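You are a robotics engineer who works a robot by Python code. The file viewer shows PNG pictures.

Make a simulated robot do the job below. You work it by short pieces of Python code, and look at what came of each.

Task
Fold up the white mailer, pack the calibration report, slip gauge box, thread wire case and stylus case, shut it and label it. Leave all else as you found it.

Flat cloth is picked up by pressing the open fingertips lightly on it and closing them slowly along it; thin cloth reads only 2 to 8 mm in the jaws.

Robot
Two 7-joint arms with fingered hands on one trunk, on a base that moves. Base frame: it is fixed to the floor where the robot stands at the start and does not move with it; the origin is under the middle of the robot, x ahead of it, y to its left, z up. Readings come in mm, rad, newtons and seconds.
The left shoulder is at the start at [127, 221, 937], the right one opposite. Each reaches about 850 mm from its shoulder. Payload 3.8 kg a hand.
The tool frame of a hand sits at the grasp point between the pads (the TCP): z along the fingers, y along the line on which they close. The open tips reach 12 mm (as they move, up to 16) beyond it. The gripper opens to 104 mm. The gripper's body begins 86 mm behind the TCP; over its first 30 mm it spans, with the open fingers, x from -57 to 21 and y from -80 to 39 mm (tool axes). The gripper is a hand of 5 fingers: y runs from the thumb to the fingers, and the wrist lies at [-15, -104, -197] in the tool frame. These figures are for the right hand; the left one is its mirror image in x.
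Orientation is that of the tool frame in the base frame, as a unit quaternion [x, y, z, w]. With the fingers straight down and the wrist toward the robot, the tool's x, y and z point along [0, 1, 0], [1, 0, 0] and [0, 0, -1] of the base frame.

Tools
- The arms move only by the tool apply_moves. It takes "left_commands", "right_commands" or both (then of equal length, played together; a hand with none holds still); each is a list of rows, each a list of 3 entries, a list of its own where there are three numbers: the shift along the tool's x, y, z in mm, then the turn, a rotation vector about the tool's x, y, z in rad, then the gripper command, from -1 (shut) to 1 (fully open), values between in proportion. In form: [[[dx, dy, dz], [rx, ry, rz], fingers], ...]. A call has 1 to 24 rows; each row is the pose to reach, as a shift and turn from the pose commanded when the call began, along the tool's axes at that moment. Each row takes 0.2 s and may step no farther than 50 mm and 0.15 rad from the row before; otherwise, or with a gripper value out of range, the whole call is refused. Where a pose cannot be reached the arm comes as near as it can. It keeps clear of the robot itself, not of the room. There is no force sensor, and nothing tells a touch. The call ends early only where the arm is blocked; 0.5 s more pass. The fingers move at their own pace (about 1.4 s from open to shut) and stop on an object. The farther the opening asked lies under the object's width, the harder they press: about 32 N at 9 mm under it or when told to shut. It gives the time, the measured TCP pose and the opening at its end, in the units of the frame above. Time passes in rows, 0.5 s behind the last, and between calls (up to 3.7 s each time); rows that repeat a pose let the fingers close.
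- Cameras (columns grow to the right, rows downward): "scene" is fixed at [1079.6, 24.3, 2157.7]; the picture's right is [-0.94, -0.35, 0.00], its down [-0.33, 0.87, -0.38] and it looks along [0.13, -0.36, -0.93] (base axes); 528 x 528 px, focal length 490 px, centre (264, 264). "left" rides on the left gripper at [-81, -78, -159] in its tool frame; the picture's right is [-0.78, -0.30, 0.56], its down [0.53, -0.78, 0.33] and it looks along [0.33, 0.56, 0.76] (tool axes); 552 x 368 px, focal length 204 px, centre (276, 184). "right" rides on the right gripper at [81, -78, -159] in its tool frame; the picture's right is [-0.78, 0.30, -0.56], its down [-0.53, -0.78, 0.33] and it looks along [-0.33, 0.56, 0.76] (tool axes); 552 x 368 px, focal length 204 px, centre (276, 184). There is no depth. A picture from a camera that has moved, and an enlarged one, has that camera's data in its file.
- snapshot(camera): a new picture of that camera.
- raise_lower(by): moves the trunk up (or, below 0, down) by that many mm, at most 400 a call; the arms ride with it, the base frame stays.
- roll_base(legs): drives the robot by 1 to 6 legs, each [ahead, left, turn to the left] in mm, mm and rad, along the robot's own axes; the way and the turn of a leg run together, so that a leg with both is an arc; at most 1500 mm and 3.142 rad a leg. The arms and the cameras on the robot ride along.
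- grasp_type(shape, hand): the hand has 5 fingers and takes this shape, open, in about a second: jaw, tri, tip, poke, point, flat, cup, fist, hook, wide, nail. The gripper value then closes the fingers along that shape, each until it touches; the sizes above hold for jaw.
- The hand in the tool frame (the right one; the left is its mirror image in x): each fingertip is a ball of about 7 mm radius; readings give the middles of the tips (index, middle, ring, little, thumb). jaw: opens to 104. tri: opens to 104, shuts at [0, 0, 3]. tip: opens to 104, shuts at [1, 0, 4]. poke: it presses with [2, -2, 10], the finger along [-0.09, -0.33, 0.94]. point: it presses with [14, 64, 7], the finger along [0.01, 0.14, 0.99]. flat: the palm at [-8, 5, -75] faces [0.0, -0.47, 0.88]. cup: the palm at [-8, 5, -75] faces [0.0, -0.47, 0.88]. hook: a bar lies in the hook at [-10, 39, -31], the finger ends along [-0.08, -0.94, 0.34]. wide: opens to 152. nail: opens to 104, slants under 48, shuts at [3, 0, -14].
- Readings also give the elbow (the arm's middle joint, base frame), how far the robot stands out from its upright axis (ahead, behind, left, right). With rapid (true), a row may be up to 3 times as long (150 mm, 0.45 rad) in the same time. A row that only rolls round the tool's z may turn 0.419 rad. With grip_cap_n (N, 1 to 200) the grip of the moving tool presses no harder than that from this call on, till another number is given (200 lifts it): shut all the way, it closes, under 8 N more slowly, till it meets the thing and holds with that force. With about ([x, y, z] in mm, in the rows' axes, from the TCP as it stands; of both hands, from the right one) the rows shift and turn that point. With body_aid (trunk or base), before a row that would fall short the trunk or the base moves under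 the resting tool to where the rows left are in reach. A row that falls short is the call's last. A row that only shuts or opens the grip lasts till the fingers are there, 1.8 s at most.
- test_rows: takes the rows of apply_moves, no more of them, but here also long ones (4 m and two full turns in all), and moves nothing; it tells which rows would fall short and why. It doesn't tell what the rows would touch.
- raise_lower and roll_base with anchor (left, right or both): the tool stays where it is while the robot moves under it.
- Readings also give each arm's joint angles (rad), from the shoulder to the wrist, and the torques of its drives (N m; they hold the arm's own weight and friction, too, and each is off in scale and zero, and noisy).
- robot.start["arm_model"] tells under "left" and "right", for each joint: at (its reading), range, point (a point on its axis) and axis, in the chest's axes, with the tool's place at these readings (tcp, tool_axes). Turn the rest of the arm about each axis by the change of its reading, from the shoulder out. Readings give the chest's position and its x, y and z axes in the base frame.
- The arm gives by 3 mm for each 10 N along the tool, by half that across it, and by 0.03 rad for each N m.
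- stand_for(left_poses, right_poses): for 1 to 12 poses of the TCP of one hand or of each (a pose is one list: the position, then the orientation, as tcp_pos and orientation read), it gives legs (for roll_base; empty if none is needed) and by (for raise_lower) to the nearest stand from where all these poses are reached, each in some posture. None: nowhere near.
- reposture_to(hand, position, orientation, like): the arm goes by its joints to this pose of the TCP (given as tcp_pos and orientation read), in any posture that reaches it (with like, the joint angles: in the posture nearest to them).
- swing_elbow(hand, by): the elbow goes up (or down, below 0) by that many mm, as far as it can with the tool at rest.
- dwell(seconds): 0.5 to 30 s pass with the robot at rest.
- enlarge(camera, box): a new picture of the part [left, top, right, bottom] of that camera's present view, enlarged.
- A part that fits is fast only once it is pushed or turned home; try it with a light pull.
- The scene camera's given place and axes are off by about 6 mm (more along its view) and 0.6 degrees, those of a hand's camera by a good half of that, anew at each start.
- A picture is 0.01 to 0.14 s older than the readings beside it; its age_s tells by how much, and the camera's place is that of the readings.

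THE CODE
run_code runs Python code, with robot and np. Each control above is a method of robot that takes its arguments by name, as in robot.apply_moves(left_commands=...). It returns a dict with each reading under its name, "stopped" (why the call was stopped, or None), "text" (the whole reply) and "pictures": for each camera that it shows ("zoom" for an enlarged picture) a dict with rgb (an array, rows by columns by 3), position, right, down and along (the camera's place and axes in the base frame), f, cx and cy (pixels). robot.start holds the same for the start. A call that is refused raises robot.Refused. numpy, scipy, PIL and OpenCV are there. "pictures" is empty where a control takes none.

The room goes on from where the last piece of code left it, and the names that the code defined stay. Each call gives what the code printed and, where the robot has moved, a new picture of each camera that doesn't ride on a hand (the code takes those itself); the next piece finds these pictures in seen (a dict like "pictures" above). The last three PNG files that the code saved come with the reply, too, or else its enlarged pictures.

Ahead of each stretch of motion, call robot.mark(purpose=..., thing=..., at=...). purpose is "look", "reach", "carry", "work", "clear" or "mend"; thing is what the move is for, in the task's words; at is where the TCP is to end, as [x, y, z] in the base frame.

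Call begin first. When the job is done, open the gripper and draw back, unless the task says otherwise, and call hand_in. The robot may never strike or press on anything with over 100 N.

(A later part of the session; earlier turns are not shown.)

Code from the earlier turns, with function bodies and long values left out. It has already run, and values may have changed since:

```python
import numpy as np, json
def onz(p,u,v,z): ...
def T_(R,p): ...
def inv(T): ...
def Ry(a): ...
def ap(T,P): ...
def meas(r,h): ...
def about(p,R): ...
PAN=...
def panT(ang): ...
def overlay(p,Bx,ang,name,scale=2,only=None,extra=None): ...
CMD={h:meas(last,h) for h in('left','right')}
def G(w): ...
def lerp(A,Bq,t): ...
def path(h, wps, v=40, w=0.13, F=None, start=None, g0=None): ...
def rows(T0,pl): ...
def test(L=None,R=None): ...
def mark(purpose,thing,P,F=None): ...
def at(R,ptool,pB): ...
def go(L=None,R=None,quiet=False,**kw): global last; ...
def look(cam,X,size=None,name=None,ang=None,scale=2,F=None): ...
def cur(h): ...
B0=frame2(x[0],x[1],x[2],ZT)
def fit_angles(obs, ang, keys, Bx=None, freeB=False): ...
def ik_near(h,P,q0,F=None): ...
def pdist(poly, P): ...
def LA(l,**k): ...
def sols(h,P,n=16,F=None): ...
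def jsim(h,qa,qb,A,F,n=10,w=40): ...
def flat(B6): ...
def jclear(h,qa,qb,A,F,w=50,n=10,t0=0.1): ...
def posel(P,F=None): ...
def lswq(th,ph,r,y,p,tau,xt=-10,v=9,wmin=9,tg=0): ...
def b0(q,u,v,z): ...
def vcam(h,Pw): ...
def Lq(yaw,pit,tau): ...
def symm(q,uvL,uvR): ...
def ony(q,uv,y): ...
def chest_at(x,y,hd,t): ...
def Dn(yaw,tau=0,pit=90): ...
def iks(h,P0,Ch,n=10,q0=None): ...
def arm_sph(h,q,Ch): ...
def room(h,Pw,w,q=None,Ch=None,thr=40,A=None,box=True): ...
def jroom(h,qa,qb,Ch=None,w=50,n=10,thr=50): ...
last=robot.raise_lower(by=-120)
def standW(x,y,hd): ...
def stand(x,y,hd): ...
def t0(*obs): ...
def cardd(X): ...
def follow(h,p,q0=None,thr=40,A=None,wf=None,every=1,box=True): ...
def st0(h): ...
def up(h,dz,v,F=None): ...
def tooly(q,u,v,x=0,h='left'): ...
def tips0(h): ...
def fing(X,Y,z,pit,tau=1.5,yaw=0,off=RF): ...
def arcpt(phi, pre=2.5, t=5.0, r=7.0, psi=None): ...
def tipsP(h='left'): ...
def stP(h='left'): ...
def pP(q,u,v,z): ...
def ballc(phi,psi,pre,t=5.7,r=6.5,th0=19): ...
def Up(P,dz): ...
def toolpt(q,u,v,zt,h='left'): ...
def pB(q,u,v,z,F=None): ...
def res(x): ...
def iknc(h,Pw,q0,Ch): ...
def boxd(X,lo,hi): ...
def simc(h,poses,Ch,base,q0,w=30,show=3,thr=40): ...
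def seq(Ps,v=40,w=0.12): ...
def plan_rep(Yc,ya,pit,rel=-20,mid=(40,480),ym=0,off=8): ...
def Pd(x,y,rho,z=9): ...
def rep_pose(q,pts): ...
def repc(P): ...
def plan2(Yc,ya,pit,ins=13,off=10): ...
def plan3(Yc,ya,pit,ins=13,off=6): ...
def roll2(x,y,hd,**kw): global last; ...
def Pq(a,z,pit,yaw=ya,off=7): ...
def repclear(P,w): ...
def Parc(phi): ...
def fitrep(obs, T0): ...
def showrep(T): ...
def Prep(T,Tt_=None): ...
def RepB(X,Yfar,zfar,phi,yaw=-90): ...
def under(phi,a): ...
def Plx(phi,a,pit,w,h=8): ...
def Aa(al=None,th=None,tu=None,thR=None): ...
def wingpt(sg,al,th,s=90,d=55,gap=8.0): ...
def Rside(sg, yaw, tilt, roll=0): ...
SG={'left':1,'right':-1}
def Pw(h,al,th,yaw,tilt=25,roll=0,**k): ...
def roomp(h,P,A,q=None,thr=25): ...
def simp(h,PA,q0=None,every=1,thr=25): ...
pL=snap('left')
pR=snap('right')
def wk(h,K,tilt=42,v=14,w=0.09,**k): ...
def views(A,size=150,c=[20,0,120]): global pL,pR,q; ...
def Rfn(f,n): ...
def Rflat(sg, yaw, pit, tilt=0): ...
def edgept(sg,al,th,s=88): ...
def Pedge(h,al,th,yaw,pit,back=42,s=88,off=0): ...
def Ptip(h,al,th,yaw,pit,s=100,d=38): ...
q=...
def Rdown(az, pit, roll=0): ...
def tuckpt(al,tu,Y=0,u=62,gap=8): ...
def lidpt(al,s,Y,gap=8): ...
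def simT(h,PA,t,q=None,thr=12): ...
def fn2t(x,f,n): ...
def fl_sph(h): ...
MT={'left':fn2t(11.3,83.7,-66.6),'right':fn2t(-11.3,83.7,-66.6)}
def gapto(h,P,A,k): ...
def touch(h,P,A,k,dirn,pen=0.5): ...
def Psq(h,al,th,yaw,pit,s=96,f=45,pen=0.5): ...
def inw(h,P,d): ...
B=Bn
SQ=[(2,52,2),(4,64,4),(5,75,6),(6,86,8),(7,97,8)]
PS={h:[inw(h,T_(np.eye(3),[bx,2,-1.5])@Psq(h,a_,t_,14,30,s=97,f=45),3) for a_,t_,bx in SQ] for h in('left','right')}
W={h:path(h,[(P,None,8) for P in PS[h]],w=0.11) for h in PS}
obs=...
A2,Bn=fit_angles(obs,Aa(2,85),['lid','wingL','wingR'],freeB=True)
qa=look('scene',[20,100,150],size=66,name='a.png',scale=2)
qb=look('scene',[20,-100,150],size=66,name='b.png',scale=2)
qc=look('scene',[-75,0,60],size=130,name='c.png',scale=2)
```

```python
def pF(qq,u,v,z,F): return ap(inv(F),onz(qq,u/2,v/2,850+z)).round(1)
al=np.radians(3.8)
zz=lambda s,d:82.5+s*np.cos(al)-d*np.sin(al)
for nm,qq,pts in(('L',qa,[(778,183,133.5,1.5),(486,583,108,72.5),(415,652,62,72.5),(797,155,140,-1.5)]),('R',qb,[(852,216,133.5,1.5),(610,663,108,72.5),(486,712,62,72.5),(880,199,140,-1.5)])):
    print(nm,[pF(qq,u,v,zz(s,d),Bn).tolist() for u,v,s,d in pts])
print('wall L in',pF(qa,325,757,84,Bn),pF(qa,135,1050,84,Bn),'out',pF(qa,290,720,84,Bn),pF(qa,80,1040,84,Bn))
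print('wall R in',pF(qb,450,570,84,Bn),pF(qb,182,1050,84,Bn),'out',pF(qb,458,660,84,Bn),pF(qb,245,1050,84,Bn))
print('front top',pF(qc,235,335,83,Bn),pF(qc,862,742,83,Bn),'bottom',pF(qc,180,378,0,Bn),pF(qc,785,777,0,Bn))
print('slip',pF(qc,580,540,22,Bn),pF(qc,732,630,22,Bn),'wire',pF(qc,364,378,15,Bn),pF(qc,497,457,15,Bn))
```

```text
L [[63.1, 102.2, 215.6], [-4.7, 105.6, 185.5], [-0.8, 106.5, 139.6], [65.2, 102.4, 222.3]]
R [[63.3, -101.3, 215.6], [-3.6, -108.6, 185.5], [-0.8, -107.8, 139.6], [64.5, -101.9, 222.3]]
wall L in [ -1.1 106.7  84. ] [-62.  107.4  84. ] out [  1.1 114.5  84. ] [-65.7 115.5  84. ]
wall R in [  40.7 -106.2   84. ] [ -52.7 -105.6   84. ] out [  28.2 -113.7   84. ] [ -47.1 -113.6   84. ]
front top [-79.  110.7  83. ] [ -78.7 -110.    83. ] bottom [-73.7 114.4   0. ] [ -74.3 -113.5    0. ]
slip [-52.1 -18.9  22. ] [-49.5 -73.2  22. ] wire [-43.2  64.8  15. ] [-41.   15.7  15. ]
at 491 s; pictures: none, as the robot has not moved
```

```python
B=Bn;Bb=inv(B0)@B;ANG=Aa(3.8,86.5,2,85)
def piv(al,s=103,d=21): a=np.radians(al);return np.array([72-s*np.sin(a)-d*np.cos(a),0,82.5+s*np.cos(a)-d*np.sin(a)])
PC={h:cur(h) for h in('left','right')};AL0=3.8
def Plid(h,al,sq,dp=0,off=(0,0,0)):
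    pv=ap(PC[h],fn2t(SG[h]*0,79,-66.5))
    return T_(np.eye(3),piv(al)-piv(AL0)+np.array(off)+[0,-SG[h]*sq,0])@about(pv,Ry(-dp))@PC[h]
print(Ry(10)@[1,0,0])
SQd={'left':5,'right':6}
W={h:path(h,[(Plid(h,4,SQd[h]*0.8,0,(1,0,-1.5)),None,5),(Plid(h,8,SQd[h],1,(2,0,-4)),None,7),(Plid(h,16,SQd[h],3,(3,0,-4)),None,8),(Plid(h,24,SQd[h],5,(3,0,-4)),None,8)],w=0.11) for h in PC}
print(len(W['left']),len(W['right']))
test(W['left'],W['right'])
for h in W: print(ap(inv(B)@W[h][-1][0],MT[h]),roomp(h,inv(B)@W[h][-1][0],Aa(24,95),None,15))
```

```text
[ 0.98  0.   -0.17]
7 7
7 rows: every row is in reach
left fingertips at the last pose, as now bent (base frame): [[879.0, -460.0, 1025.0], [879.0, -461.0, 1000.0], [885.0, -444.0, 984.0], [902.0, -416.0, 974.0], [892.0, -433.0, 1070.0]]
right fingertips at the last pose, as now bent (base frame): [[681.0, -410.0, 1028.0], [681.0, -411.0, 1003.0], [684.0, -392.0, 987.0], [682.0, -359.0, 977.0], [682.0, -380.0, 1073.0]]
[ 14.98 103.88 148.55] ['lid:ixD* 10,ixD 12', 'wingL:ixD* -7,ixD -5']
[ 16.6  -96.78 148.55] ['lid:ixD* 9,ixD 11', 'tuck:thD* 15', 'wingR:miD -8,ixD -8']
at 491 s; pictures: scene
```

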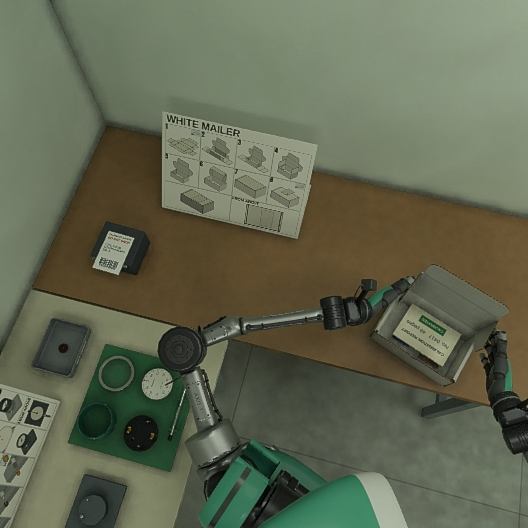

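```python
mark('work','lid of the white mailer',inv(B)@W['left'][-1][0])
go(W['left'],W['right'])
views(Aa(24,95),size=150,c=[0,0,120])
```

```text
left tcpB [-69.51  53.1  195.2 ] lag [ 0.26 -1.73  2.25] rot [-2.78 -2.45  8.72] w 0.0 q [2.22, 1.16, -1.87, 2.1, 1.25, -0.44, 2.28] elb [-435.25  455.59  258.3 ]
   tipsB [[15.8, 102.5, 175.2], [15.5, 103.3, 150.6], [-0.5, 107.4, 134.5], [-32.2, 115.1, 125.1], [-13.8, 108.8, 221.2]] 
   tipsT [[-11.2, 97.0, -24.3], [11.4, 105.9, -19.9], [-40.1, 55.8, -46.6]] tau [10.73, -3.27, 8.91, -1.96, -0.07, 0.81, -0.15]
right tcpB [-69.51 -53.09 197.7 ] lag [-0.62 -4.12  4.82] rot [-6.59 -1.81 -5.18] w 95.9 q [2.33, 1.01, -1.98, 2.08, 1.12, -0.42, 2.52] elb [-408.42 -476.01  288.5 ]
   tipsB [[16.1, -100.3, 178.3], [16.6, -100.5, 153.7], [-1.6, -107.6, 138.2], [-31.7, -114.3, 128.9], [-11.3, -109.3, 225.0]] 
   tipsT [[11.1, 96.2, -23.7], [-11.0, 105.6, -18.3], [41.1, 57.3, -48.2]] tau [10.28, -4.06, 9.0, -0.33, -0.18, 1.44, -0.2]
at 494 s; pictures: scene, a.png, b.png, c.png
```

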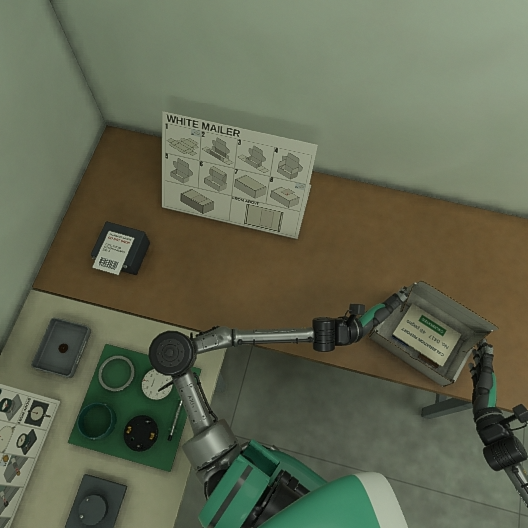

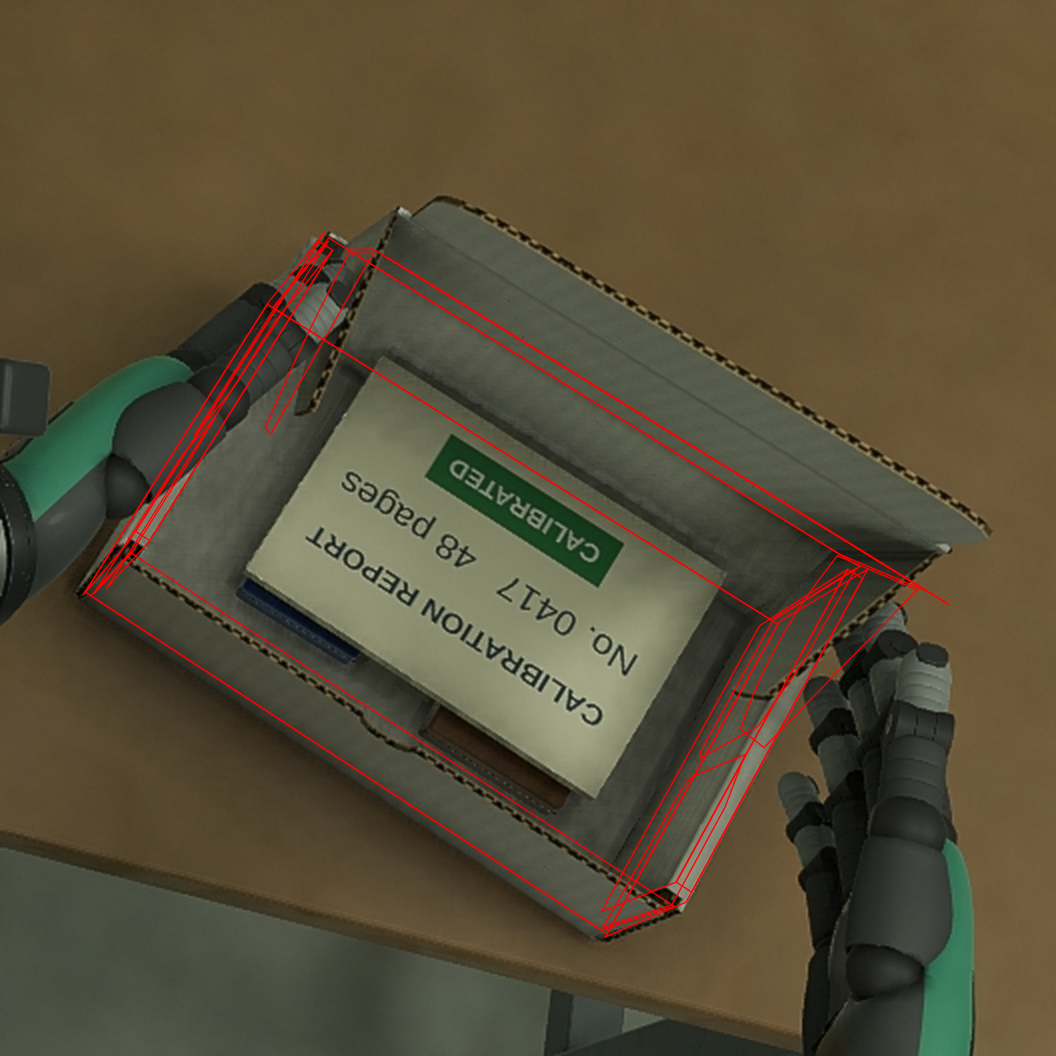

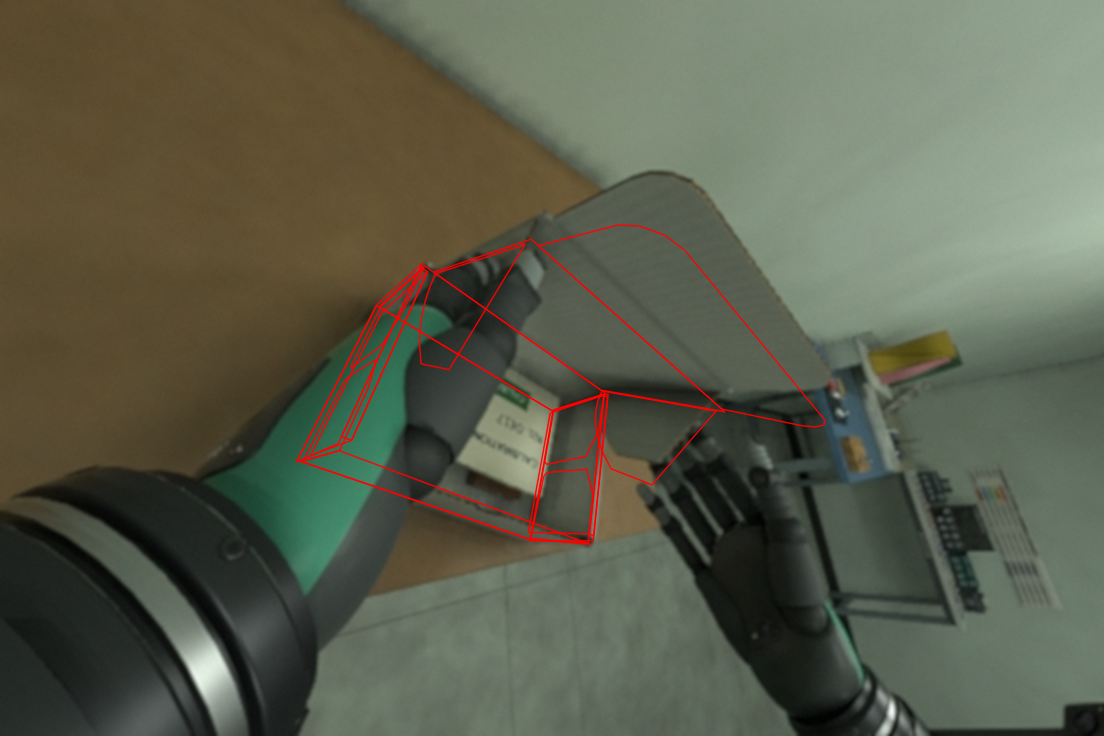

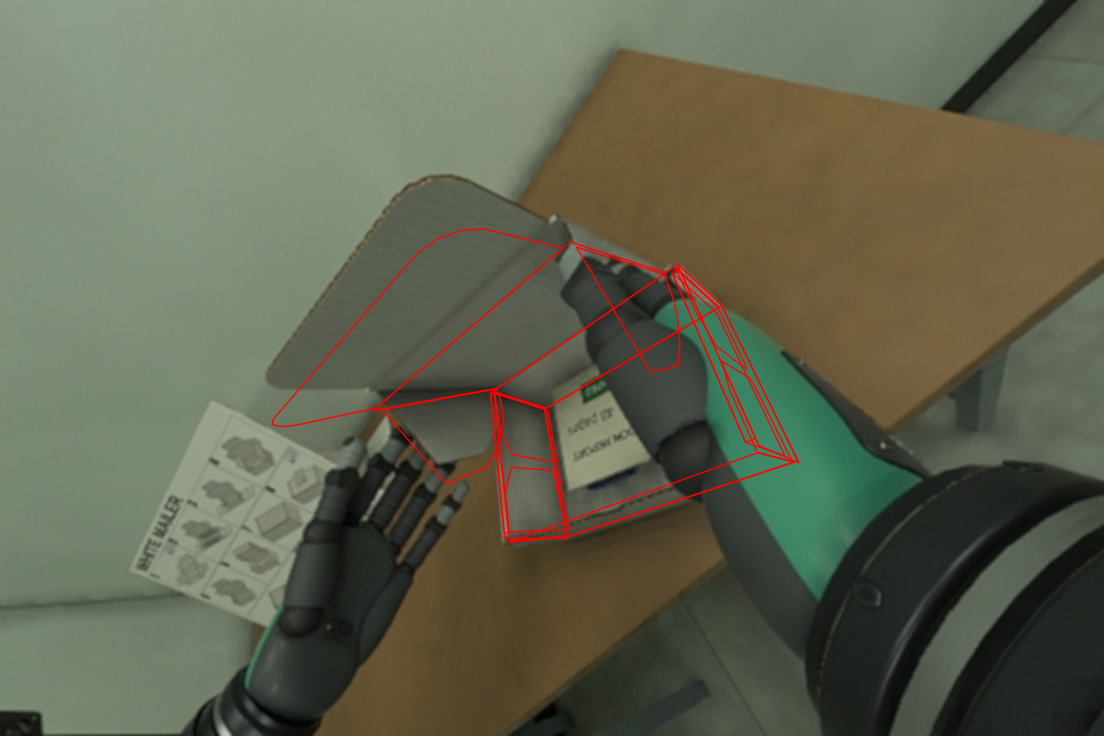

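```python
obs=[(q,'base',(-73,114,-1.5),77,597),(q,'base',(-73,-114,-1.5),602,942),(q,'lid',(293,102.5,-1),400,210),(q,'lid',(293,-102.5,-1),949,549),(q,'wingL',(261,174,-1),312,411),(q,'wingL',(215,174,-1),297,413),
(q,'wingR',(261,-174,-1),771,697),(q,'wingR',(215,-174,-1),733,692),(q,'back',(153,110.5,-1),328,233),(pR,'lid',(293,-102.5),553,217),(pL,'lid',(293,102.5),545,213),(pL,'lid',(293,-102.5),730,390),(pR,'lid',(293,102.5),368,390)]
A2,Bn=fit_angles(obs,Aa(16,103),['lid','wingL','wingR'],freeB=True)
overlay(q,Bn,A2,'a.png',2)
qb=look('right',[10,100,160],size=110,name='b.png',scale=2)
qc=look('left',[10,-100,160],size=110,name='c.png',scale=2)
for h,k in(('left','wingL'),('right','wingR')): print(gapto(h,inv(Bn)@meas(last,h),A2,k)); print((ap(inv(panT(A2)[k])@inv(Bn)@meas(last,h),last[h+'_fingertips'])-[153,SG[h]*101.5,0]).round(1).tolist())
```

```text
{'lid': np.float64(16.9), 'wingL': np.float64(101.6), 'wingR': np.float64(103.1)} [-0.68  0.78 -0.05] res [1.44 1.37 2.12 2.25 0.3  2.03 1.51 1.03 1.18 1.43 0.87 1.47 1.36]
(np.float64(-4.336742359184498), 'ixD*', array([257.33, 130.17,  -5.66]))
[[103.6, 28.1, -6.0], [80.0, 35.0, -8.3], [69.1, 53.6, -16.2], [68.9, 84.5, -30.4], [156.0, 42.1, -15.3]]
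(np.float64(-3.899027274848404), 'ixD*', array([ 259.87, -128.18,   -6.1 ]))
[[106.4, -26.8, -5.8], [82.6, -33.0, -7.5], [72.8, -52.6, -19.3], [72.3, -81.8, -33.0], [158.9, -37.7, -17.6]]
at 494 s; pictures: a.png, b.png, c.png
```

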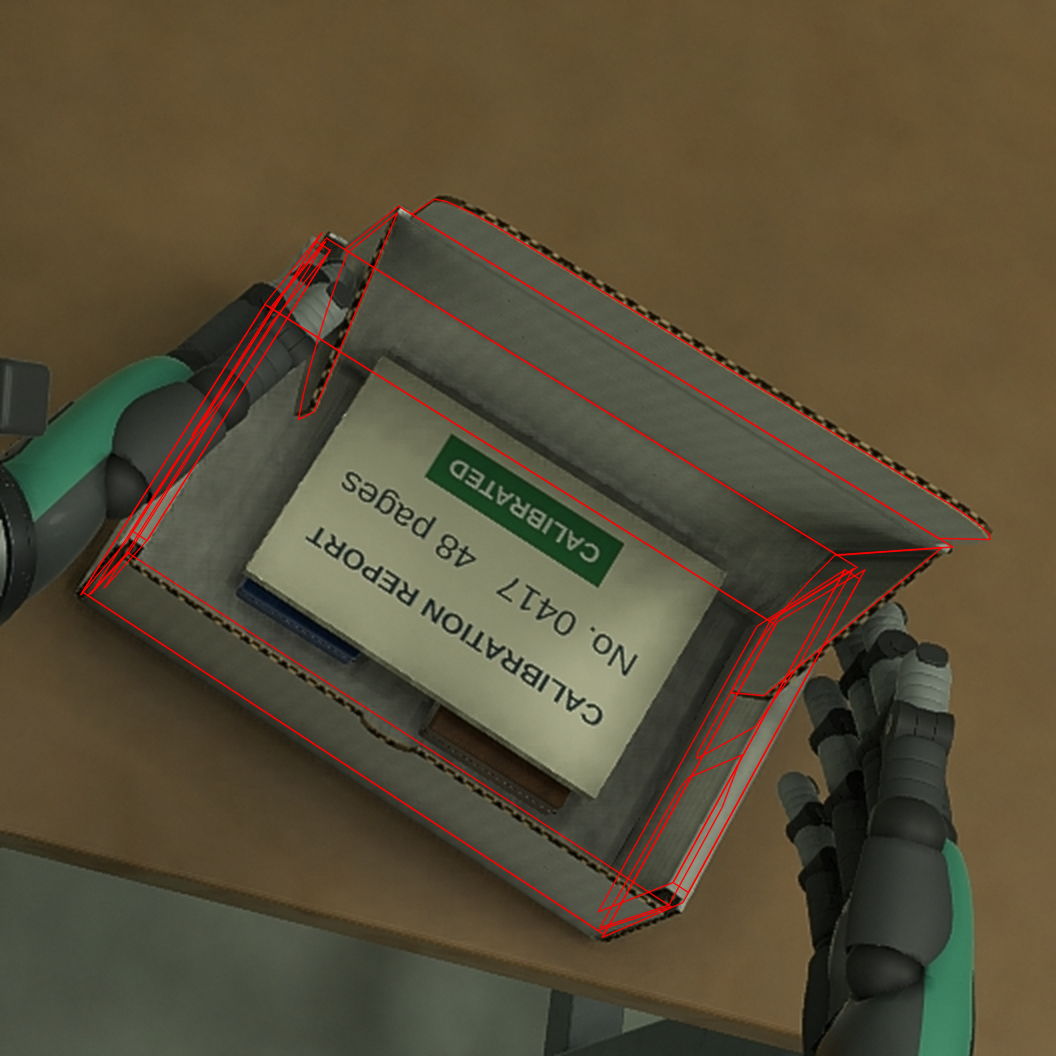

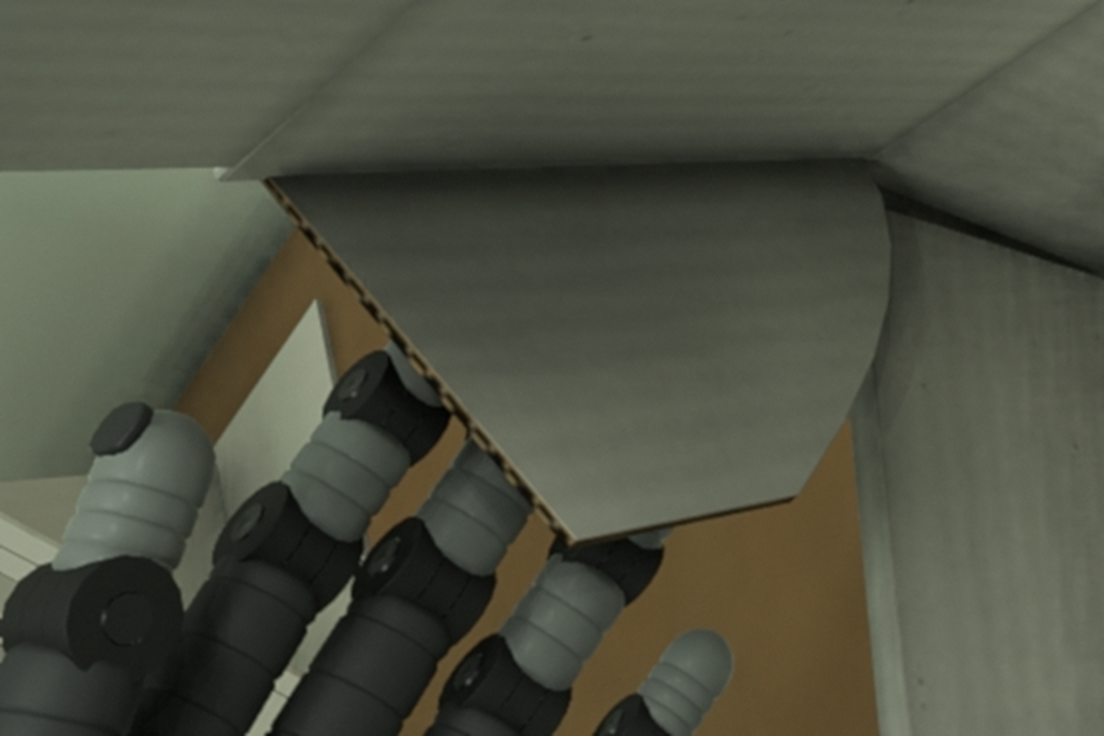

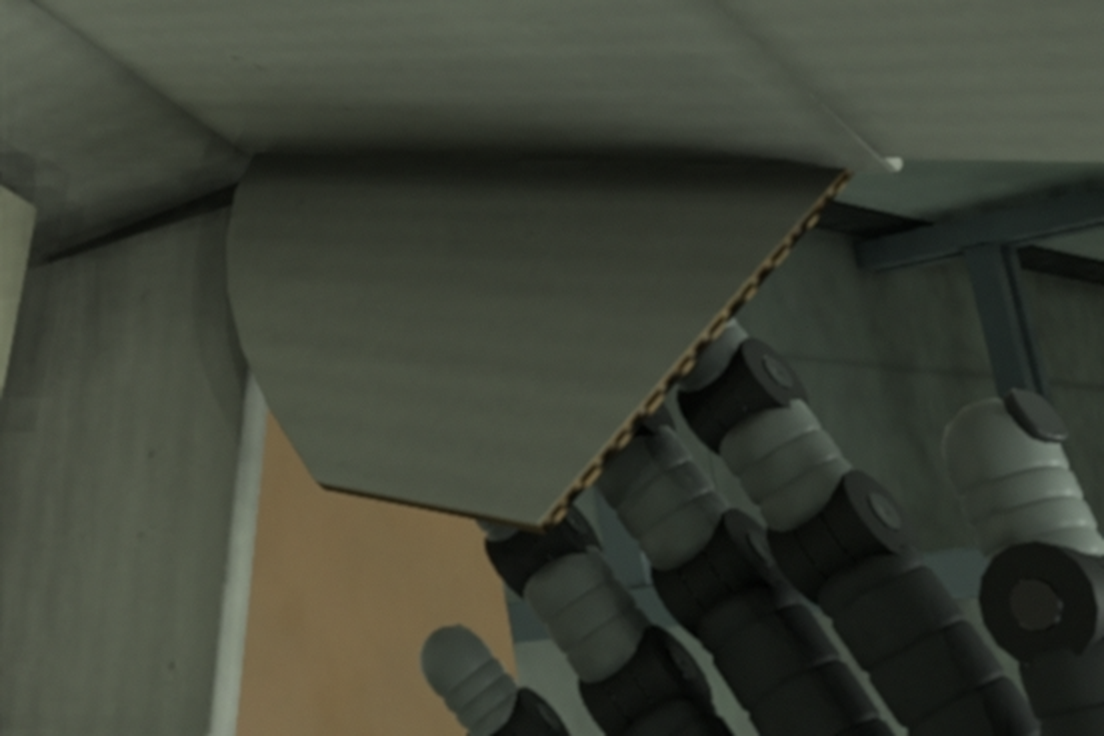

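```python
B=Bn;Bb=inv(B0)@B;ANG=A2
PC={h:cur(h) for h in('left','right')}
def Plid(h,al,sq,dp=0,off=(0,0,0)):
    pv=ap(PC[h],fn2t(-SG[h]*6,76,-66.5))
    return T_(np.eye(3),piv(al,100,29)-piv(16.9,100,29)+np.array(off)+[0,-SG[h]*sq,0])@about(pv,Ry(-dp))@PC[h]
W={h:path(h,[(Plid(h,19,-3,0,(-1,0,0.5)),None,5),(Plid(h,27,-3.3,0,(-1,0,0.5)),None,7),(Plid(h,35,-3.3,0,(-1,0,0.5)),None,7)],w=0.11) for h in PC}
print(len(W['left']),len(W['right']))
for h in W: print(ap(inv(B)@W[h][-1][0],MT[h]),roomp(h,inv(B)@W[h][-1][0],Aa(35,95),None,15))
t=robot.test_rows(left_commands=rows(CMD['left'],W['left']),right_commands=rows(CMD['right'],W['right']))['text'].split('\n')[0];print(t)
if 'every row' in t:
    mark('work','lid of the white mailer',inv(B)@W['left'][-1][0])
    go(W['left'],W['right'])
    views(Aa(35,95),size=150,c=[0,0,120])
```

```text
6 6
[ -9.72 106.42 127.08] ['wingL:ixD* -3,ixD -2', 'sideL:liD* 9,liD 11', 'inL:liD* 12,liD 14']
[  -7.93 -100.84  127.08] ['wingR:ixD* -8,ixD -8', 'sideR:liD* 9,liD 10', 'inR:liD* 10,liD 12']
every row is in reach
left tcpB [-93.71  57.37 173.8 ] lag [0.72 0.08 2.32] rot [-6.63 -2.8   3.73] w 95.9 q [2.16, 1.24, -1.87, 2.2, 1.14, -0.43, 2.35] elb [-454.21  465.21  248.9 ]
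   tipsB [[-8.0, 105.0, 155.0], [-9.0, 106.9, 128.9], [-24.5, 111.1, 113.0], [-56.1, 119.0, 103.5], [-37.7, 113.0, 199.6]] 
   tipsT [[-12.6, 96.3, -23.3], [11.7, 105.4, -19.8], [-40.1, 55.8, -46.6]] tau [10.57, -2.94, 8.31, -2.38, -0.2, 0.64, -0.2]
right tcpB [-96.85 -56.35 175.2 ] lag [-3.39 -3.25  3.79] rot [-4.    1.33  0.04] w 0.1 q [2.27, 1.08, -1.97, 2.18, 0.96, -0.44, 2.62] elb [-418.86 -491.42  274.5 ]
   tipsB [[-11.0, -103.3, 155.9], [-10.5, -104.4, 130.8], [-27.2, -109.8, 114.9], [-58.9, -117.2, 106.1], [-38.2, -112.3, 202.2]] 
   tipsT [[11.5, 96.1, -24.1], [-11.1, 106.0, -19.5], [41.1, 57.3, -48.2]] tau [10.78, -2.95, 8.63, -1.22, -0.36, 0.92, -0.18]
at 495 s; pictures: scene, a.png, b.png, c.png
```

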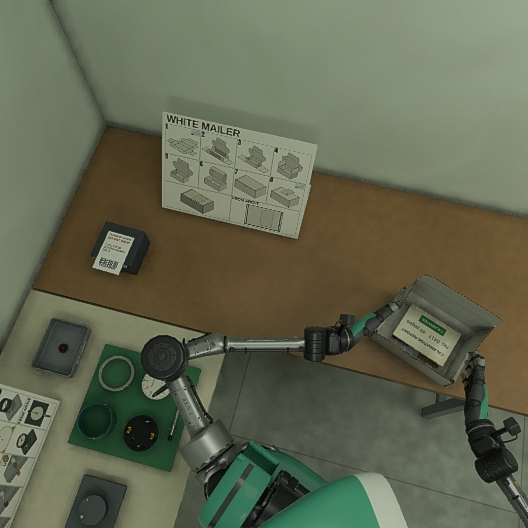

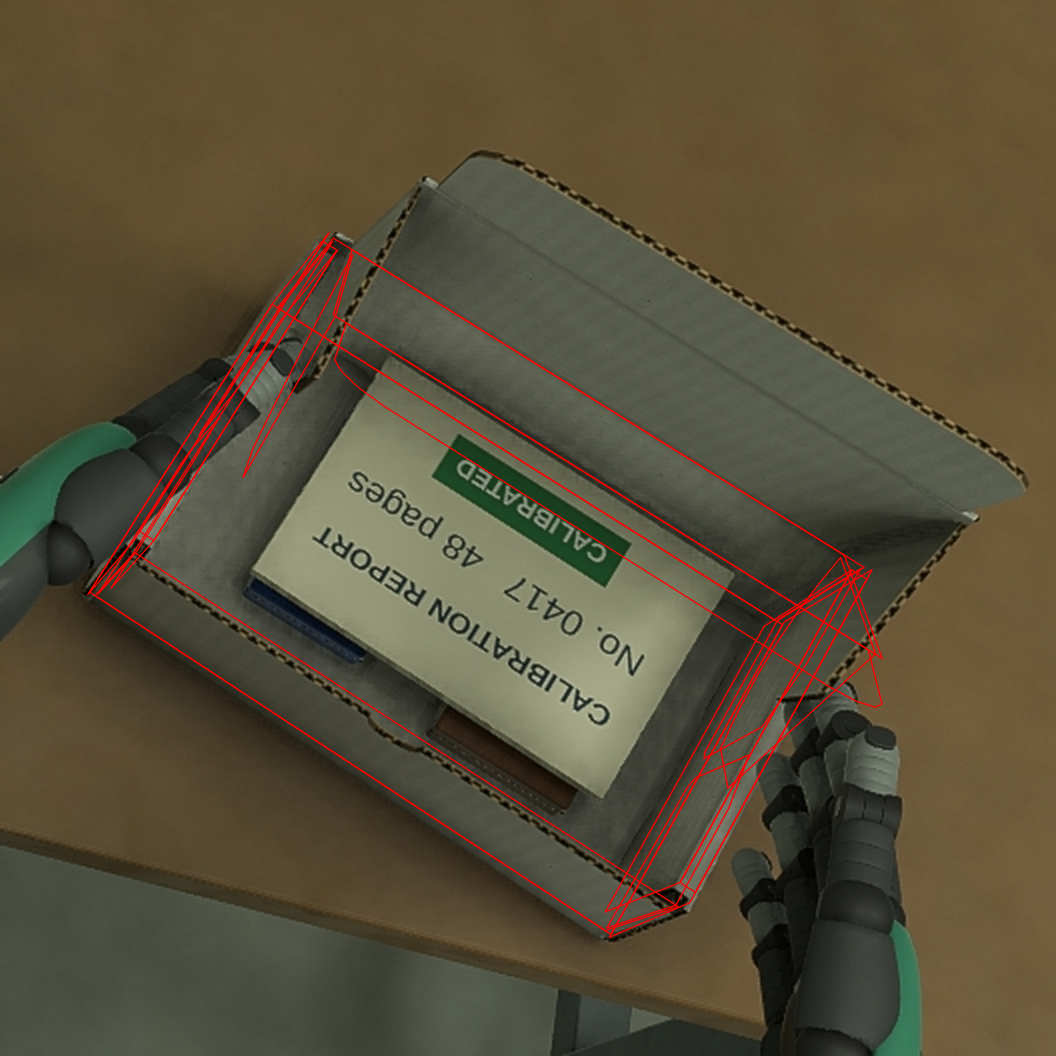

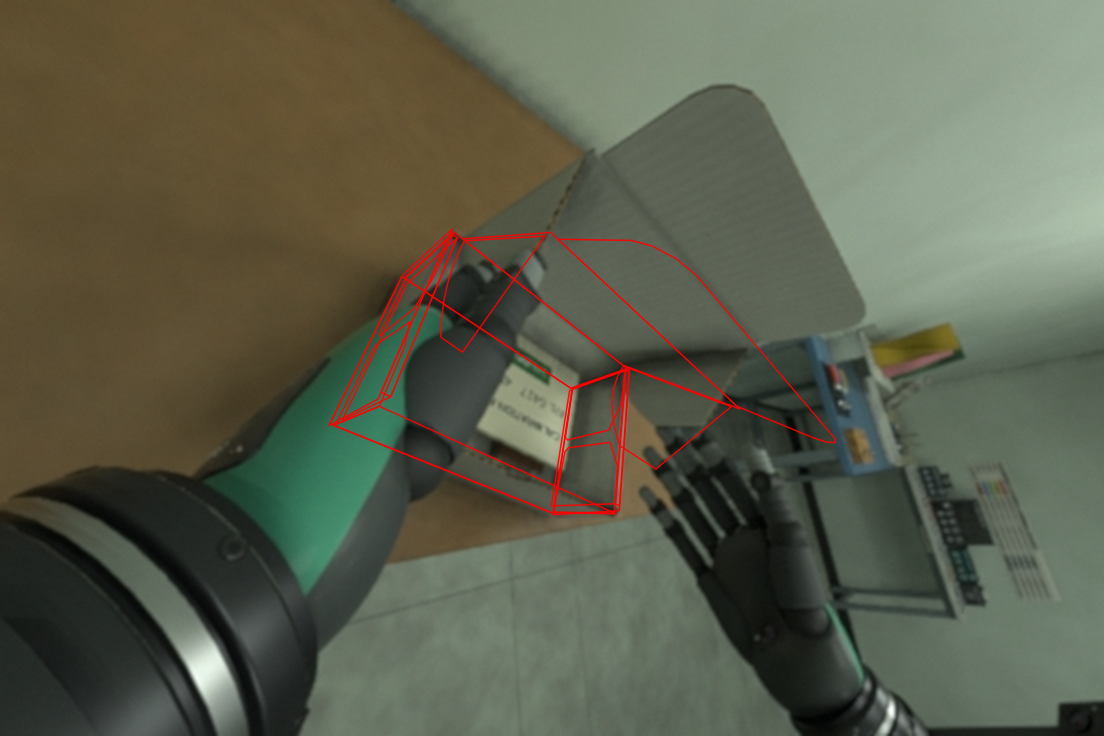

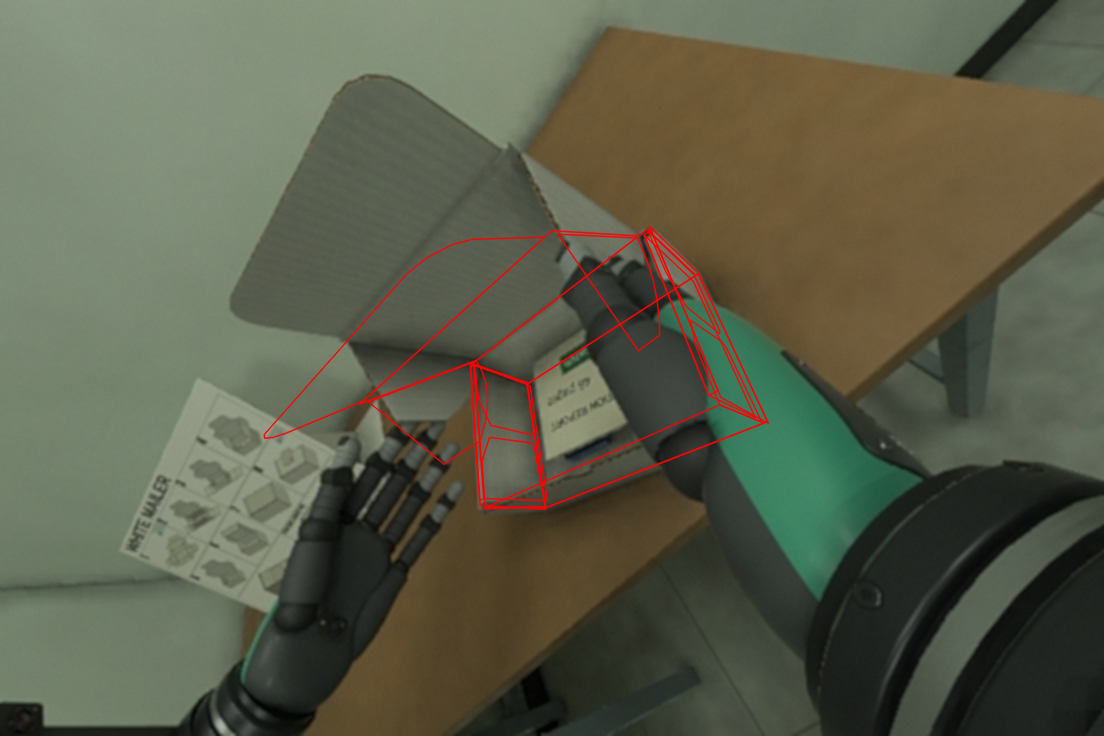

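```python
obs=[(q,'base',(-73,114,-1.5),82,597),(q,'base',(-73,-114,-1.5),609,942),(q,'lid',(293,102.5,-1),424,179),(q,'lid',(293,-102.5,-1),976,517),(q,'wingL',(261,174,-1),316,377),(q,'wingL',(215,174,-1),293,391),
(q,'wingR',(261,-174,-1),824,697),(q,'wingR',(215,-174,-1),779,700),(q,'back',(153,110.5,-1),335,233),(pR,'lid',(293,-102.5),510,145),(pL,'lid',(293,102.5),594,150),(pL,'lid',(293,-102.5),752,347),(pR,'lid',(293,102.5),344,343)]
A2,Bn=fit_angles(obs,Aa(11,95),['lid','wingL','wingR'],freeB=True)
for h,k in(('left','wingL'),('right','wingR')): print(gapto(h,inv(Bn)@meas(last,h),A2,k)); print((ap(inv(panT(A2)[k])@inv(Bn)@meas(last,h),last[h+'_fingertips'])-[153,SG[h]*101.5,0]).round(1).tolist())
B=Bn;Bb=inv(B0)@B;ANG=A2
def gaps(h,P,A,k,pref):
    S,N=fl_sph(h);m=np.array([n.startswith(pref) for n in N]);X=ap(inv(panT(A)[k])@P,S[m,:3]);d=pdist(PAN[k][3],X)-S[m,3];i=d.argmin();return d[i],np.array(N)[m][i],X[i]
TT={h:fn2t(-SG[h]*41,28.4,-67.4) for h in('left','right')}
def PV(h,al,th,yaw,pit,tilt,s=112,gi=0,d=None):
    # thumb tip on the wing, index at gap gi from the lid's corner
    sg=SG[h];R=Rflat(sg,yaw,pit,tilt);A=Aa(al,th);mk=lambda d:at(R,TT[h],wingpt(sg,al,th,s=s,d=d,gap=9.5))
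    if d is not None: return mk(d)
    for d in np.arange(0,70,0.25):
        if gaps(h,mk(d),A,'lid','ix')[0]<=gi: break
    return mk(d)
for yaw,pit,tilt in((45,20,95),(55,20,95),(55,25,105),(65,25,100)):
    print(yaw,pit,tilt);q_=np.array(last['left_joint angles'])
    for al in(5,40):
        P=PV('left',al,95,yaw,pit,tilt);q_,e=ik_near('left',P,q_);T=inv(panT(Aa(al,95))['wingL'])@P
        print(al,(ap(T,TT['left'])-[153,101.5,0]).round(0),gaps('left',P,Aa(al,95),'lid','ix'),q_.round(2).tolist(),round(e,3),roomp('left',P,Aa(al,95),None,12))
```

```text
{'lid': np.float64(12.9), 'wingL': np.float64(95.7), 'wingR': np.float64(93.9)} [0.89 0.21 0.1 ] res [2.48 2.41 0.49 0.46 1.77 2.   1.94 1.49 0.46 1.52 1.35 6.75 4.77]
(np.float64(0.7466011586545775), 'ixD*', array([239.36, 166.39, -10.75]))
[[86.9, 64.0, -9.8], [61.6, 70.3, -12.3], [49.3, 88.3, -18.4], [46.8, 120.2, -29.5], [136.8, 82.7, -19.7]]
(np.float64(-3.308829932867283), 'ixD*', array([ 241.5 , -169.04,   -6.69]))
[[88.5, -67.5, -6.6], [63.8, -72.2, -8.1], [51.8, -91.5, -14.8], [50.0, -123.8, -24.4], [139.5, -83.6, -16.7]]
45 20 95
5 [112.  33.  -9.] (np.float64(-0.03189970800947162), np.str_('ixM'), array([257.15, 107.53,  -9.17])) [2.09, 0.83, -1.68, 1.31, 1.94, -0.96, -0.42] 0.0 ['lid:ixM -0,ixM 0', 'wingL:thD* -1,ixM 2']
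40 [112.  20. -10.] (np.float64(-0.13899281880283088), np.str_('ixD'), array([226.72, 103.31, -10.1 ])) [2.09, 0.99, -1.73, 1.59, 1.86, -0.87, -0.31] 0.0 ['lid:ixD -0,ixD 0', 'wingL:thD* -1,thD 1']
55 20 95
5 [112.  28. -10.] (np.float64(-0.005616504885715301), np.str_('ixM'), array([262.58, 107.26,  -9.83])) [2.01, 0.72, -1.57, 1.07, 2.07, -1.09, -0.73] 0.0 ['lid:ixM -0,ixM 1', 'wingL:thD* -1,thD 2']
40 [112.  18. -10.] (np.float64(-0.1496060387464624), np.str_('ixD*'), array([223.32,  91.13,  -9.85])) [1.99, 0.92, -1.61, 1.42, 2.01, -0.98, -0.61] 0.0 ['lid:ixD* -0,ixD -0', 'wingL:thD* -1,thD 2']
55 25 105
5 [112.  26. -10.] (np.float64(-0.018726970752823036), np.str_('ixM'), array([268.32, 107.67,  -9.81])) [2.07, 0.67, -1.61, 1.04, 1.98, -1.12, -0.81] 0.0 ['lid:ixM -0,ixM 0', 'wingL:thD* -1,thD 2']
40 [112.  19. -10.] (np.float64(-0.1720846259130937), np.str_('ixD*'), array([224.13,  90.04,  -9.83])) [2.06, 0.88, -1.65, 1.42, 1.91, -1.01, -0.66] 0.0 ['lid:ixD* -0,ixD -0', 'wingL:thD* -1,thD 2']
65 25 100
5 [112.  23. -10.] (np.float64(-0.12666470530367135), np.str_('ixM'), array([269.01, 106.58, -10.49])) [2.01, 0.51, -1.52, 0.71, 2.09, -1.3, -1.07] 0.0 ['lid:ixM -0,ixM 0', 'wingL:thD* -1,thD 2']
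40 [112.  14. -10.] (np.float64(-0.07481332305836474), np.str_('ixD*'), array([224.96,  83.47,  -9.93])) [1.98, 0.78, -1.55, 1.19, 2.05, -1.16, -0.9] 0.0 ['lid:ixD* -0,ixD 0', 'wingL:thD* -1,thD 2']
at 495 s; pictures: none, as the robot has not moved
```

```python
def RV(h,al): return Ry(-0.6*(al-5))@Rflat(SG[h],45,17,95)
def PV(h,al,th,s=110,gi=0,d=None,gap=9.5):
    sg=SG[h];R=RV(h,al);A=Aa(al,th);mk=lambda d:at(R,TT[h],wingpt(sg,al,th,s=s,d=d,gap=gap))
    if d is not None: return mk(d)
    for d in np.arange(0,70,0.25):
        if gaps(h,mk(d),A,'lid','ix')[0]<=gi: break
    return mk(d)
W={}
for h in('left','right'):
    sg=SG[h];Pc=cur(h);P58=PV(h,4,58,d=32)
    w1=T_(np.eye(3),[8,sg*30,4])@Pc
    Rm=lerp(Pc,P58,0.35)[:3,:3];w2=at(Rm,TT[h],[-8,sg*172,208])
    w3=T_(np.eye(3),[-4,sg*26,3])@P58
    W[h]=path(h,[(w1,None,15),(w2,None,30),(w3,None,30),(T_(np.eye(3),[0,sg*8,0])@P58,None,15)],v=30,w=0.14)
    print(h,len(W[h]));q_=np.array(last[h+'_joint angles'])
    for P,g in W[h]:
        P=inv(B)@P;q_,e=ik_near(h,P,q_);print(ap(P,TT[h]).round(0),q_.round(2).tolist(),round(e,3),roomp(h,P,Aa(4,55),q_,10),roomp(h,P,Aa(8,72),None,3))
    for al,th in((4,58),(4,75),(5,95),(20,95),(38,95)):
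        P=PV(h,al,th,d=32) if th<90 else PV(h,al,th);q_,e=ik_near(h,P,q_);k='wingL' if sg>0 else 'wingR'
        print(al,th,ap(P,TT[h]).round(0),(ap(inv(panT(Aa(al,th))[k])@P,TT[h])-[153,sg*101.5,0]).round(0),gaps(h,P,Aa(al,th),'lid','ix')[2].round(0),q_.round(2).tolist(),round(e,3),roomp(h,P,Aa(al,th),q_,10))
```

```text
left 17
[-34. 126. 200.] [2.18, 1.26, -1.89, 2.17, 1.24, -0.41, 2.23] 0.0 [] ['wingL:ixD -3,ixD* -3']
[-30. 141. 202.] [2.2, 1.29, -1.9, 2.15, 1.35, -0.4, 2.11] 0.0 ['wingL:ixD* 8,ixD 9'] ['wingL:ixD* 1,ixD 1']
[-24. 149. 204.] [2.21, 1.3, -1.91, 2.09, 1.57, -0.41, 1.76] 0.0 ['wingL:ixD* -5,ixD -2'] []
[-18. 156. 207.] [2.19, 1.31, -1.89, 2.03, 1.76, -0.44, 1.41] 0.0 ['wingL:ixD* 1,ixD 2'] []
[-13. 162. 208.] [2.16, 1.3, -1.86, 1.97, 1.91, -0.48, 1.12] 0.0 [] []
[-10. 168. 209.] [2.13, 1.3, -1.82, 1.9, 2.0, -0.54, 0.88] 0.0 [] []
[ -7. 172. 209.] [2.11, 1.28, -1.79, 1.84, 2.07, -0.6, 0.66] 0.0 [] []
[  1. 168. 212.] [2.1, 1.23, -1.77, 1.76, 2.1, -0.65, 0.5] 0.0 [] []
[  9. 164. 214.] [2.09, 1.18, -1.74, 1.68, 2.12, -0.71, 0.34] 0.0 [] []
[ 15. 161. 215.] [2.08, 1.13, -1.72, 1.6, 2.12, -0.76, 0.2] 0.0 [] []
[ 21. 157. 215.] [2.08, 1.08, -1.71, 1.53, 2.12, -0.81, 0.06] 0.0 [] []
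[ 26. 155. 213.] [2.07, 1.04, -1.69, 1.46, 2.11, -0.85, -0.08] 0.0 [] []
[ 30. 153. 210.] [2.07, 0.99, -1.68, 1.39, 2.09, -0.89, -0.21] 0.0 [] []
[ 34. 152. 206.] [2.07, 0.95, -1.67, 1.33, 2.07, -0.92, -0.35] 0.0 [] []
[ 38. 152. 200.] [2.07, 0.9, -1.66, 1.27, 2.05, -0.95, -0.48] 0.0 [] []
[ 41. 149. 195.] [2.06, 0.87, -1.66, 1.23, 2.03, -0.95, -0.57] 0.0 [] []
[ 44. 135. 192.] [2.06, 0.84, -1.67, 1.23, 2.02, -0.94, -0.54] 0.0 ['wingL:thD* 3,thD 4'] []
4 58 [ 44. 127. 192.] [110.  32.  -9.] [253. 122. -24.] [2.07, 0.83, -1.67, 1.24, 2.01, -0.93, -0.52] 0.0 ['wingL:thD* -1,thD -0']
4 75 [ 38. 119. 192.] [110.  32. -10.] [255. 116. -16.] [2.08, 0.85, -1.68, 1.29, 1.99, -0.91, -0.48] 0.0 ['wingL:thD* -1,thD 1']
5 95 [ 31. 108. 191.] [110.  33. -10.] [257. 107.  -9.] [2.09, 0.86, -1.7, 1.35, 1.96, -0.88, -0.43] 0.0 ['lid:ixM -0,ixM 0', 'wingL:thD* -1,ixM 1']
20 95 [  5. 108. 177.] [110.  32. -10.] [252. 107.  -9.] [2.09, 1.01, -1.74, 1.6, 1.81, -0.67, -0.35] 0.0 ['lid:ixM -0,ixM 0', 'wingL:thD* -1,ixM 2']
38 95 [-19. 108. 152.] [110.  31. -10.] [247. 108.  -9.] [2.06, 1.14, -1.82, 1.82, 1.51, -0.42, -0.2] 0.0 ['lid:ixM -0,ixD 0', 'wingL:thD* -1,thD 2']
right 17
[ -32. -121.  200.] [2.28, 1.1, -1.99, 2.16, 1.0, -0.4, 2.56] 0.0 [] ['wingR:ixD 0,ixD 0']
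[ -29. -136.  202.] [2.32, 1.13, -2.03, 2.15, 1.09, -0.37, 2.46] 0.0 [] ['wingR:ixD* -4,ixD -3']
[ -22. -145.  204.] [2.4, 1.14, -2.13, 2.1, 1.33, -0.32, 2.11] 0.0 ['wingR:ixD* -3,ixD -3'] []
[ -17. -153.  207.] [2.42, 1.15, -2.16, 2.05, 1.62, -0.31, 1.68] 0.0 ['wingR:ixD* -1,ixD -1'] []
[ -13. -160.  208.] [2.37, 1.17, -2.1, 1.99, 1.82, -0.37, 1.31] 0.0 [] []
[ -10. -167.  209.] [2.31, 1.18, -2.04, 1.94, 1.95, -0.43, 1.02] 0.0 [] []
[  -7. -172.  208.] [2.27, 1.18, -1.99, 1.88, 2.03, -0.5, 0.79] 0.0 [] []
[   1. -168.  212.] [2.24, 1.14, -1.94, 1.8, 2.08, -0.56, 0.61] 0.0 [] []
[   9. -164.  214.] [2.22, 1.1, -1.91, 1.72, 2.11, -0.61, 0.44] 0.0 [] []
[  15. -161.  215.] [2.2, 1.05, -1.88, 1.64, 2.12, -0.67, 0.29] 0.0 [] []
[  21. -157.  215.] [2.18, 1.01, -1.85, 1.57, 2.13, -0.71, 0.14] 0.0 [] []
[  26. -155.  213.] [2.17, 0.96, -1.83, 1.5, 2.12, -0.76, 0.0] 0.0 [] []
[  30. -153.  210.] [2.16, 0.92, -1.81, 1.43, 2.11, -0.8, -0.13] 0.0 [] []
[  34. -152.  206.] [2.15, 0.88, -1.8, 1.37, 2.1, -0.83, -0.26] 0.0 [] []
[  38. -152.  200.] [2.15, 0.84, -1.79, 1.31, 2.08, -0.86, -0.39] 0.0 [] []
[  41. -149.  195.] [2.14, 0.8, -1.78, 1.27, 2.06, -0.87, -0.48] 0.0 [] []
[  44. -135.  192.] [2.14, 0.77, -1.79, 1.27, 2.05, -0.85, -0.46] 0.0 ['wingR:thD* 3,thD 4'] []
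4 58 [  44. -127.  192.] [110. -32.  -9.] [ 253. -122.  -24.] [2.14, 0.76, -1.79, 1.27, 2.04, -0.85, -0.44] 0.0 ['wingR:thD* -1,thD -0']
4 75 [  38. -119.  192.] [110. -32. -10.] [ 255. -116.  -16.] [2.15, 0.77, -1.81, 1.32, 2.02, -0.83, -0.4] 0.0 ['wingR:thD* -1,thD 1']
5 95 [  31. -108.  191.] [110. -33. -10.] [ 257. -107.   -9.] [2.17, 0.78, -1.82, 1.37, 1.99, -0.8, -0.35] 0.0 ['lid:ixM -0,ixM 0', 'wingR:thD* -1,ixM 1']
20 95 [   5. -108.  177.] [110. -32. -10.] [ 252. -107.   -9.] [2.21, 0.91, -1.9, 1.63, 1.79, -0.59, -0.21] 0.0 ['lid:ixM -0,ixM 0', 'wingR:thD* -1,ixM 2']
38 95 [ -19. -108.  152.] [110. -31. -10.] [ 247. -108.   -9.] [2.23, 1.02, -2.02, 1.84, 1.32, -0.36, 0.12] 0.0 ['lid:ixM -0,ixD 0', 'wingR:thD* -1,thD 2']
at 495 s; pictures: none, as the robot has not moved
```

```python
W={}
for h in('left','right'):
    sg=SG[h];Pc=cur(h);P58=PV(h,4,58,d=32)
    w0=T_(np.eye(3),[22,sg*18,7])@Pc;w1=T_(np.eye(3),[32,sg*46,10])@Pc
    Rm=lerp(Pc,P58,0.4)[:3,:3];w2=at(Rm,TT[h],[14,sg*170,208])
    w3=T_(np.eye(3),[-4,sg*24,3])@P58
    W[h]=path(h,[(w0,None,15),(w1,None,20),(w2,None,30),(w3,None,30),(T_(np.eye(3),[0,sg*8,0])@P58,None,15),(P58,None,9),(PV(h,4,75,d=31),None,7),(PV(h,5,96,gi=2),None,6)],v=30,w=0.145)
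    print(h,len(W[h]));q_=np.array(last[h+'_joint angles'])
    for P,g in W[h]:
        P=inv(B)@P;q_,e=ik_near(h,P,q_)
        if h=='left': print(ap(P,TT[h]).round(0),q_.round(2).tolist(),round(e,3),roomp(h,P,Aa(4,55),q_,10),roomp(h,P,Aa(8,72),None,3))
test(W['left'],W['right'])
```

```text
left 22
[-26. 121. 201.] [2.18, 1.23, -1.89, 2.15, 1.24, -0.41, 2.24] 0.0 [] ['wingL:ixD -4,ixM -3']
[-15. 131. 205.] [2.19, 1.22, -1.9, 2.1, 1.34, -0.4, 2.14] 0.0 ['wingL:ixM 7,ixD 7'] ['wingL:miD* -5,ixD* -4']
[ -9. 149. 207.] [2.21, 1.25, -1.91, 2.06, 1.49, -0.39, 1.97] 0.0 ['wingL:ixD -6,miD -5'] []
[ -2. 160. 209.] [2.2, 1.26, -1.9, 2.01, 1.67, -0.4, 1.71] 0.0 ['wingL:ixD 9,ixD 9'] []
[  4. 164. 211.] [2.16, 1.26, -1.86, 1.95, 1.83, -0.44, 1.38] 0.0 [] []
[  8. 166. 211.] [2.12, 1.25, -1.82, 1.89, 1.95, -0.49, 1.11] 0.0 [] []
[ 11. 168. 211.] [2.09, 1.24, -1.78, 1.82, 2.03, -0.54, 0.88] 0.0 [] []
[ 13. 169. 210.] [2.06, 1.22, -1.75, 1.77, 2.08, -0.6, 0.67] 0.0 [] []
[ 16. 169. 209.] [2.04, 1.2, -1.72, 1.7, 2.11, -0.65, 0.49] 0.0 [] []
[ 21. 165. 212.] [2.04, 1.15, -1.7, 1.63, 2.12, -0.71, 0.34] 0.0 [] []
[ 26. 161. 213.] [2.03, 1.1, -1.68, 1.56, 2.12, -0.77, 0.19] 0.0 [] []
[ 30. 157. 213.] [2.03, 1.06, -1.66, 1.49, 2.11, -0.82, 0.05] 0.0 [] []
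[ 33. 154. 212.] [2.03, 1.01, -1.65, 1.42, 2.1, -0.86, -0.08] 0.0 [] []
[ 36. 152. 209.] [2.04, 0.97, -1.64, 1.36, 2.08, -0.9, -0.22] 0.0 [] []
[ 38. 150. 205.] [2.04, 0.93, -1.63, 1.31, 2.05, -0.93, -0.35] 0.0 [] []
[ 39. 150. 199.] [2.04, 0.89, -1.63, 1.26, 2.03, -0.96, -0.48] 0.0 [] []
[ 42. 145. 194.] [2.04, 0.86, -1.63, 1.23, 2.0, -0.96, -0.55] 0.0 [] []
[ 44. 132. 192.] [2.04, 0.84, -1.63, 1.23, 1.99, -0.95, -0.53] 0.0 ['wingL:thD* 2,thD 3'] []
[ 43. 125. 192.] [2.05, 0.84, -1.64, 1.25, 1.98, -0.94, -0.5] 0.0 ['wingL:thD* -6,thD -5'] []
[ 39. 119. 192.] [2.05, 0.84, -1.65, 1.28, 1.97, -0.93, -0.48] 0.0 ['wingL:thD -10,thD -9'] ['wingL:thD* -1,thD 2']
[ 37. 113. 192.] [2.06, 0.85, -1.65, 1.31, 1.96, -0.91, -0.46] 0.0 ['lid:ixM 6,ixD 6', 'wingL:thD -7,thM -7'] ['wingL:thD* -7,thD -4']
[ 34. 108. 191.] [2.06, 0.85, -1.66, 1.33, 1.94, -0.9, -0.43] 0.0 ['lid:ixM 1,ixM 1', 'wingL:thM -2,thM -2'] ['wingL:thD -9,thD -8']
right 22
22 rows: every row is in reach
left fingertips at the last pose, as now bent (base frame): [[855.0, -526.0, 1030.0], [858.0, -551.0, 1030.0], [876.0, -566.0, 1034.0], [907.0, -573.0, 1044.0], [879.0, -479.0, 1043.0]]
right fingertips at the last pose, as now bent (base frame): [[667.0, -476.0, 1033.0], [653.0, -497.0, 1032.0], [630.0, -501.0, 1037.0], [599.0, -492.0, 1046.0], [670.0, -423.0, 1047.0]]
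at 495 s; pictures: scene
```

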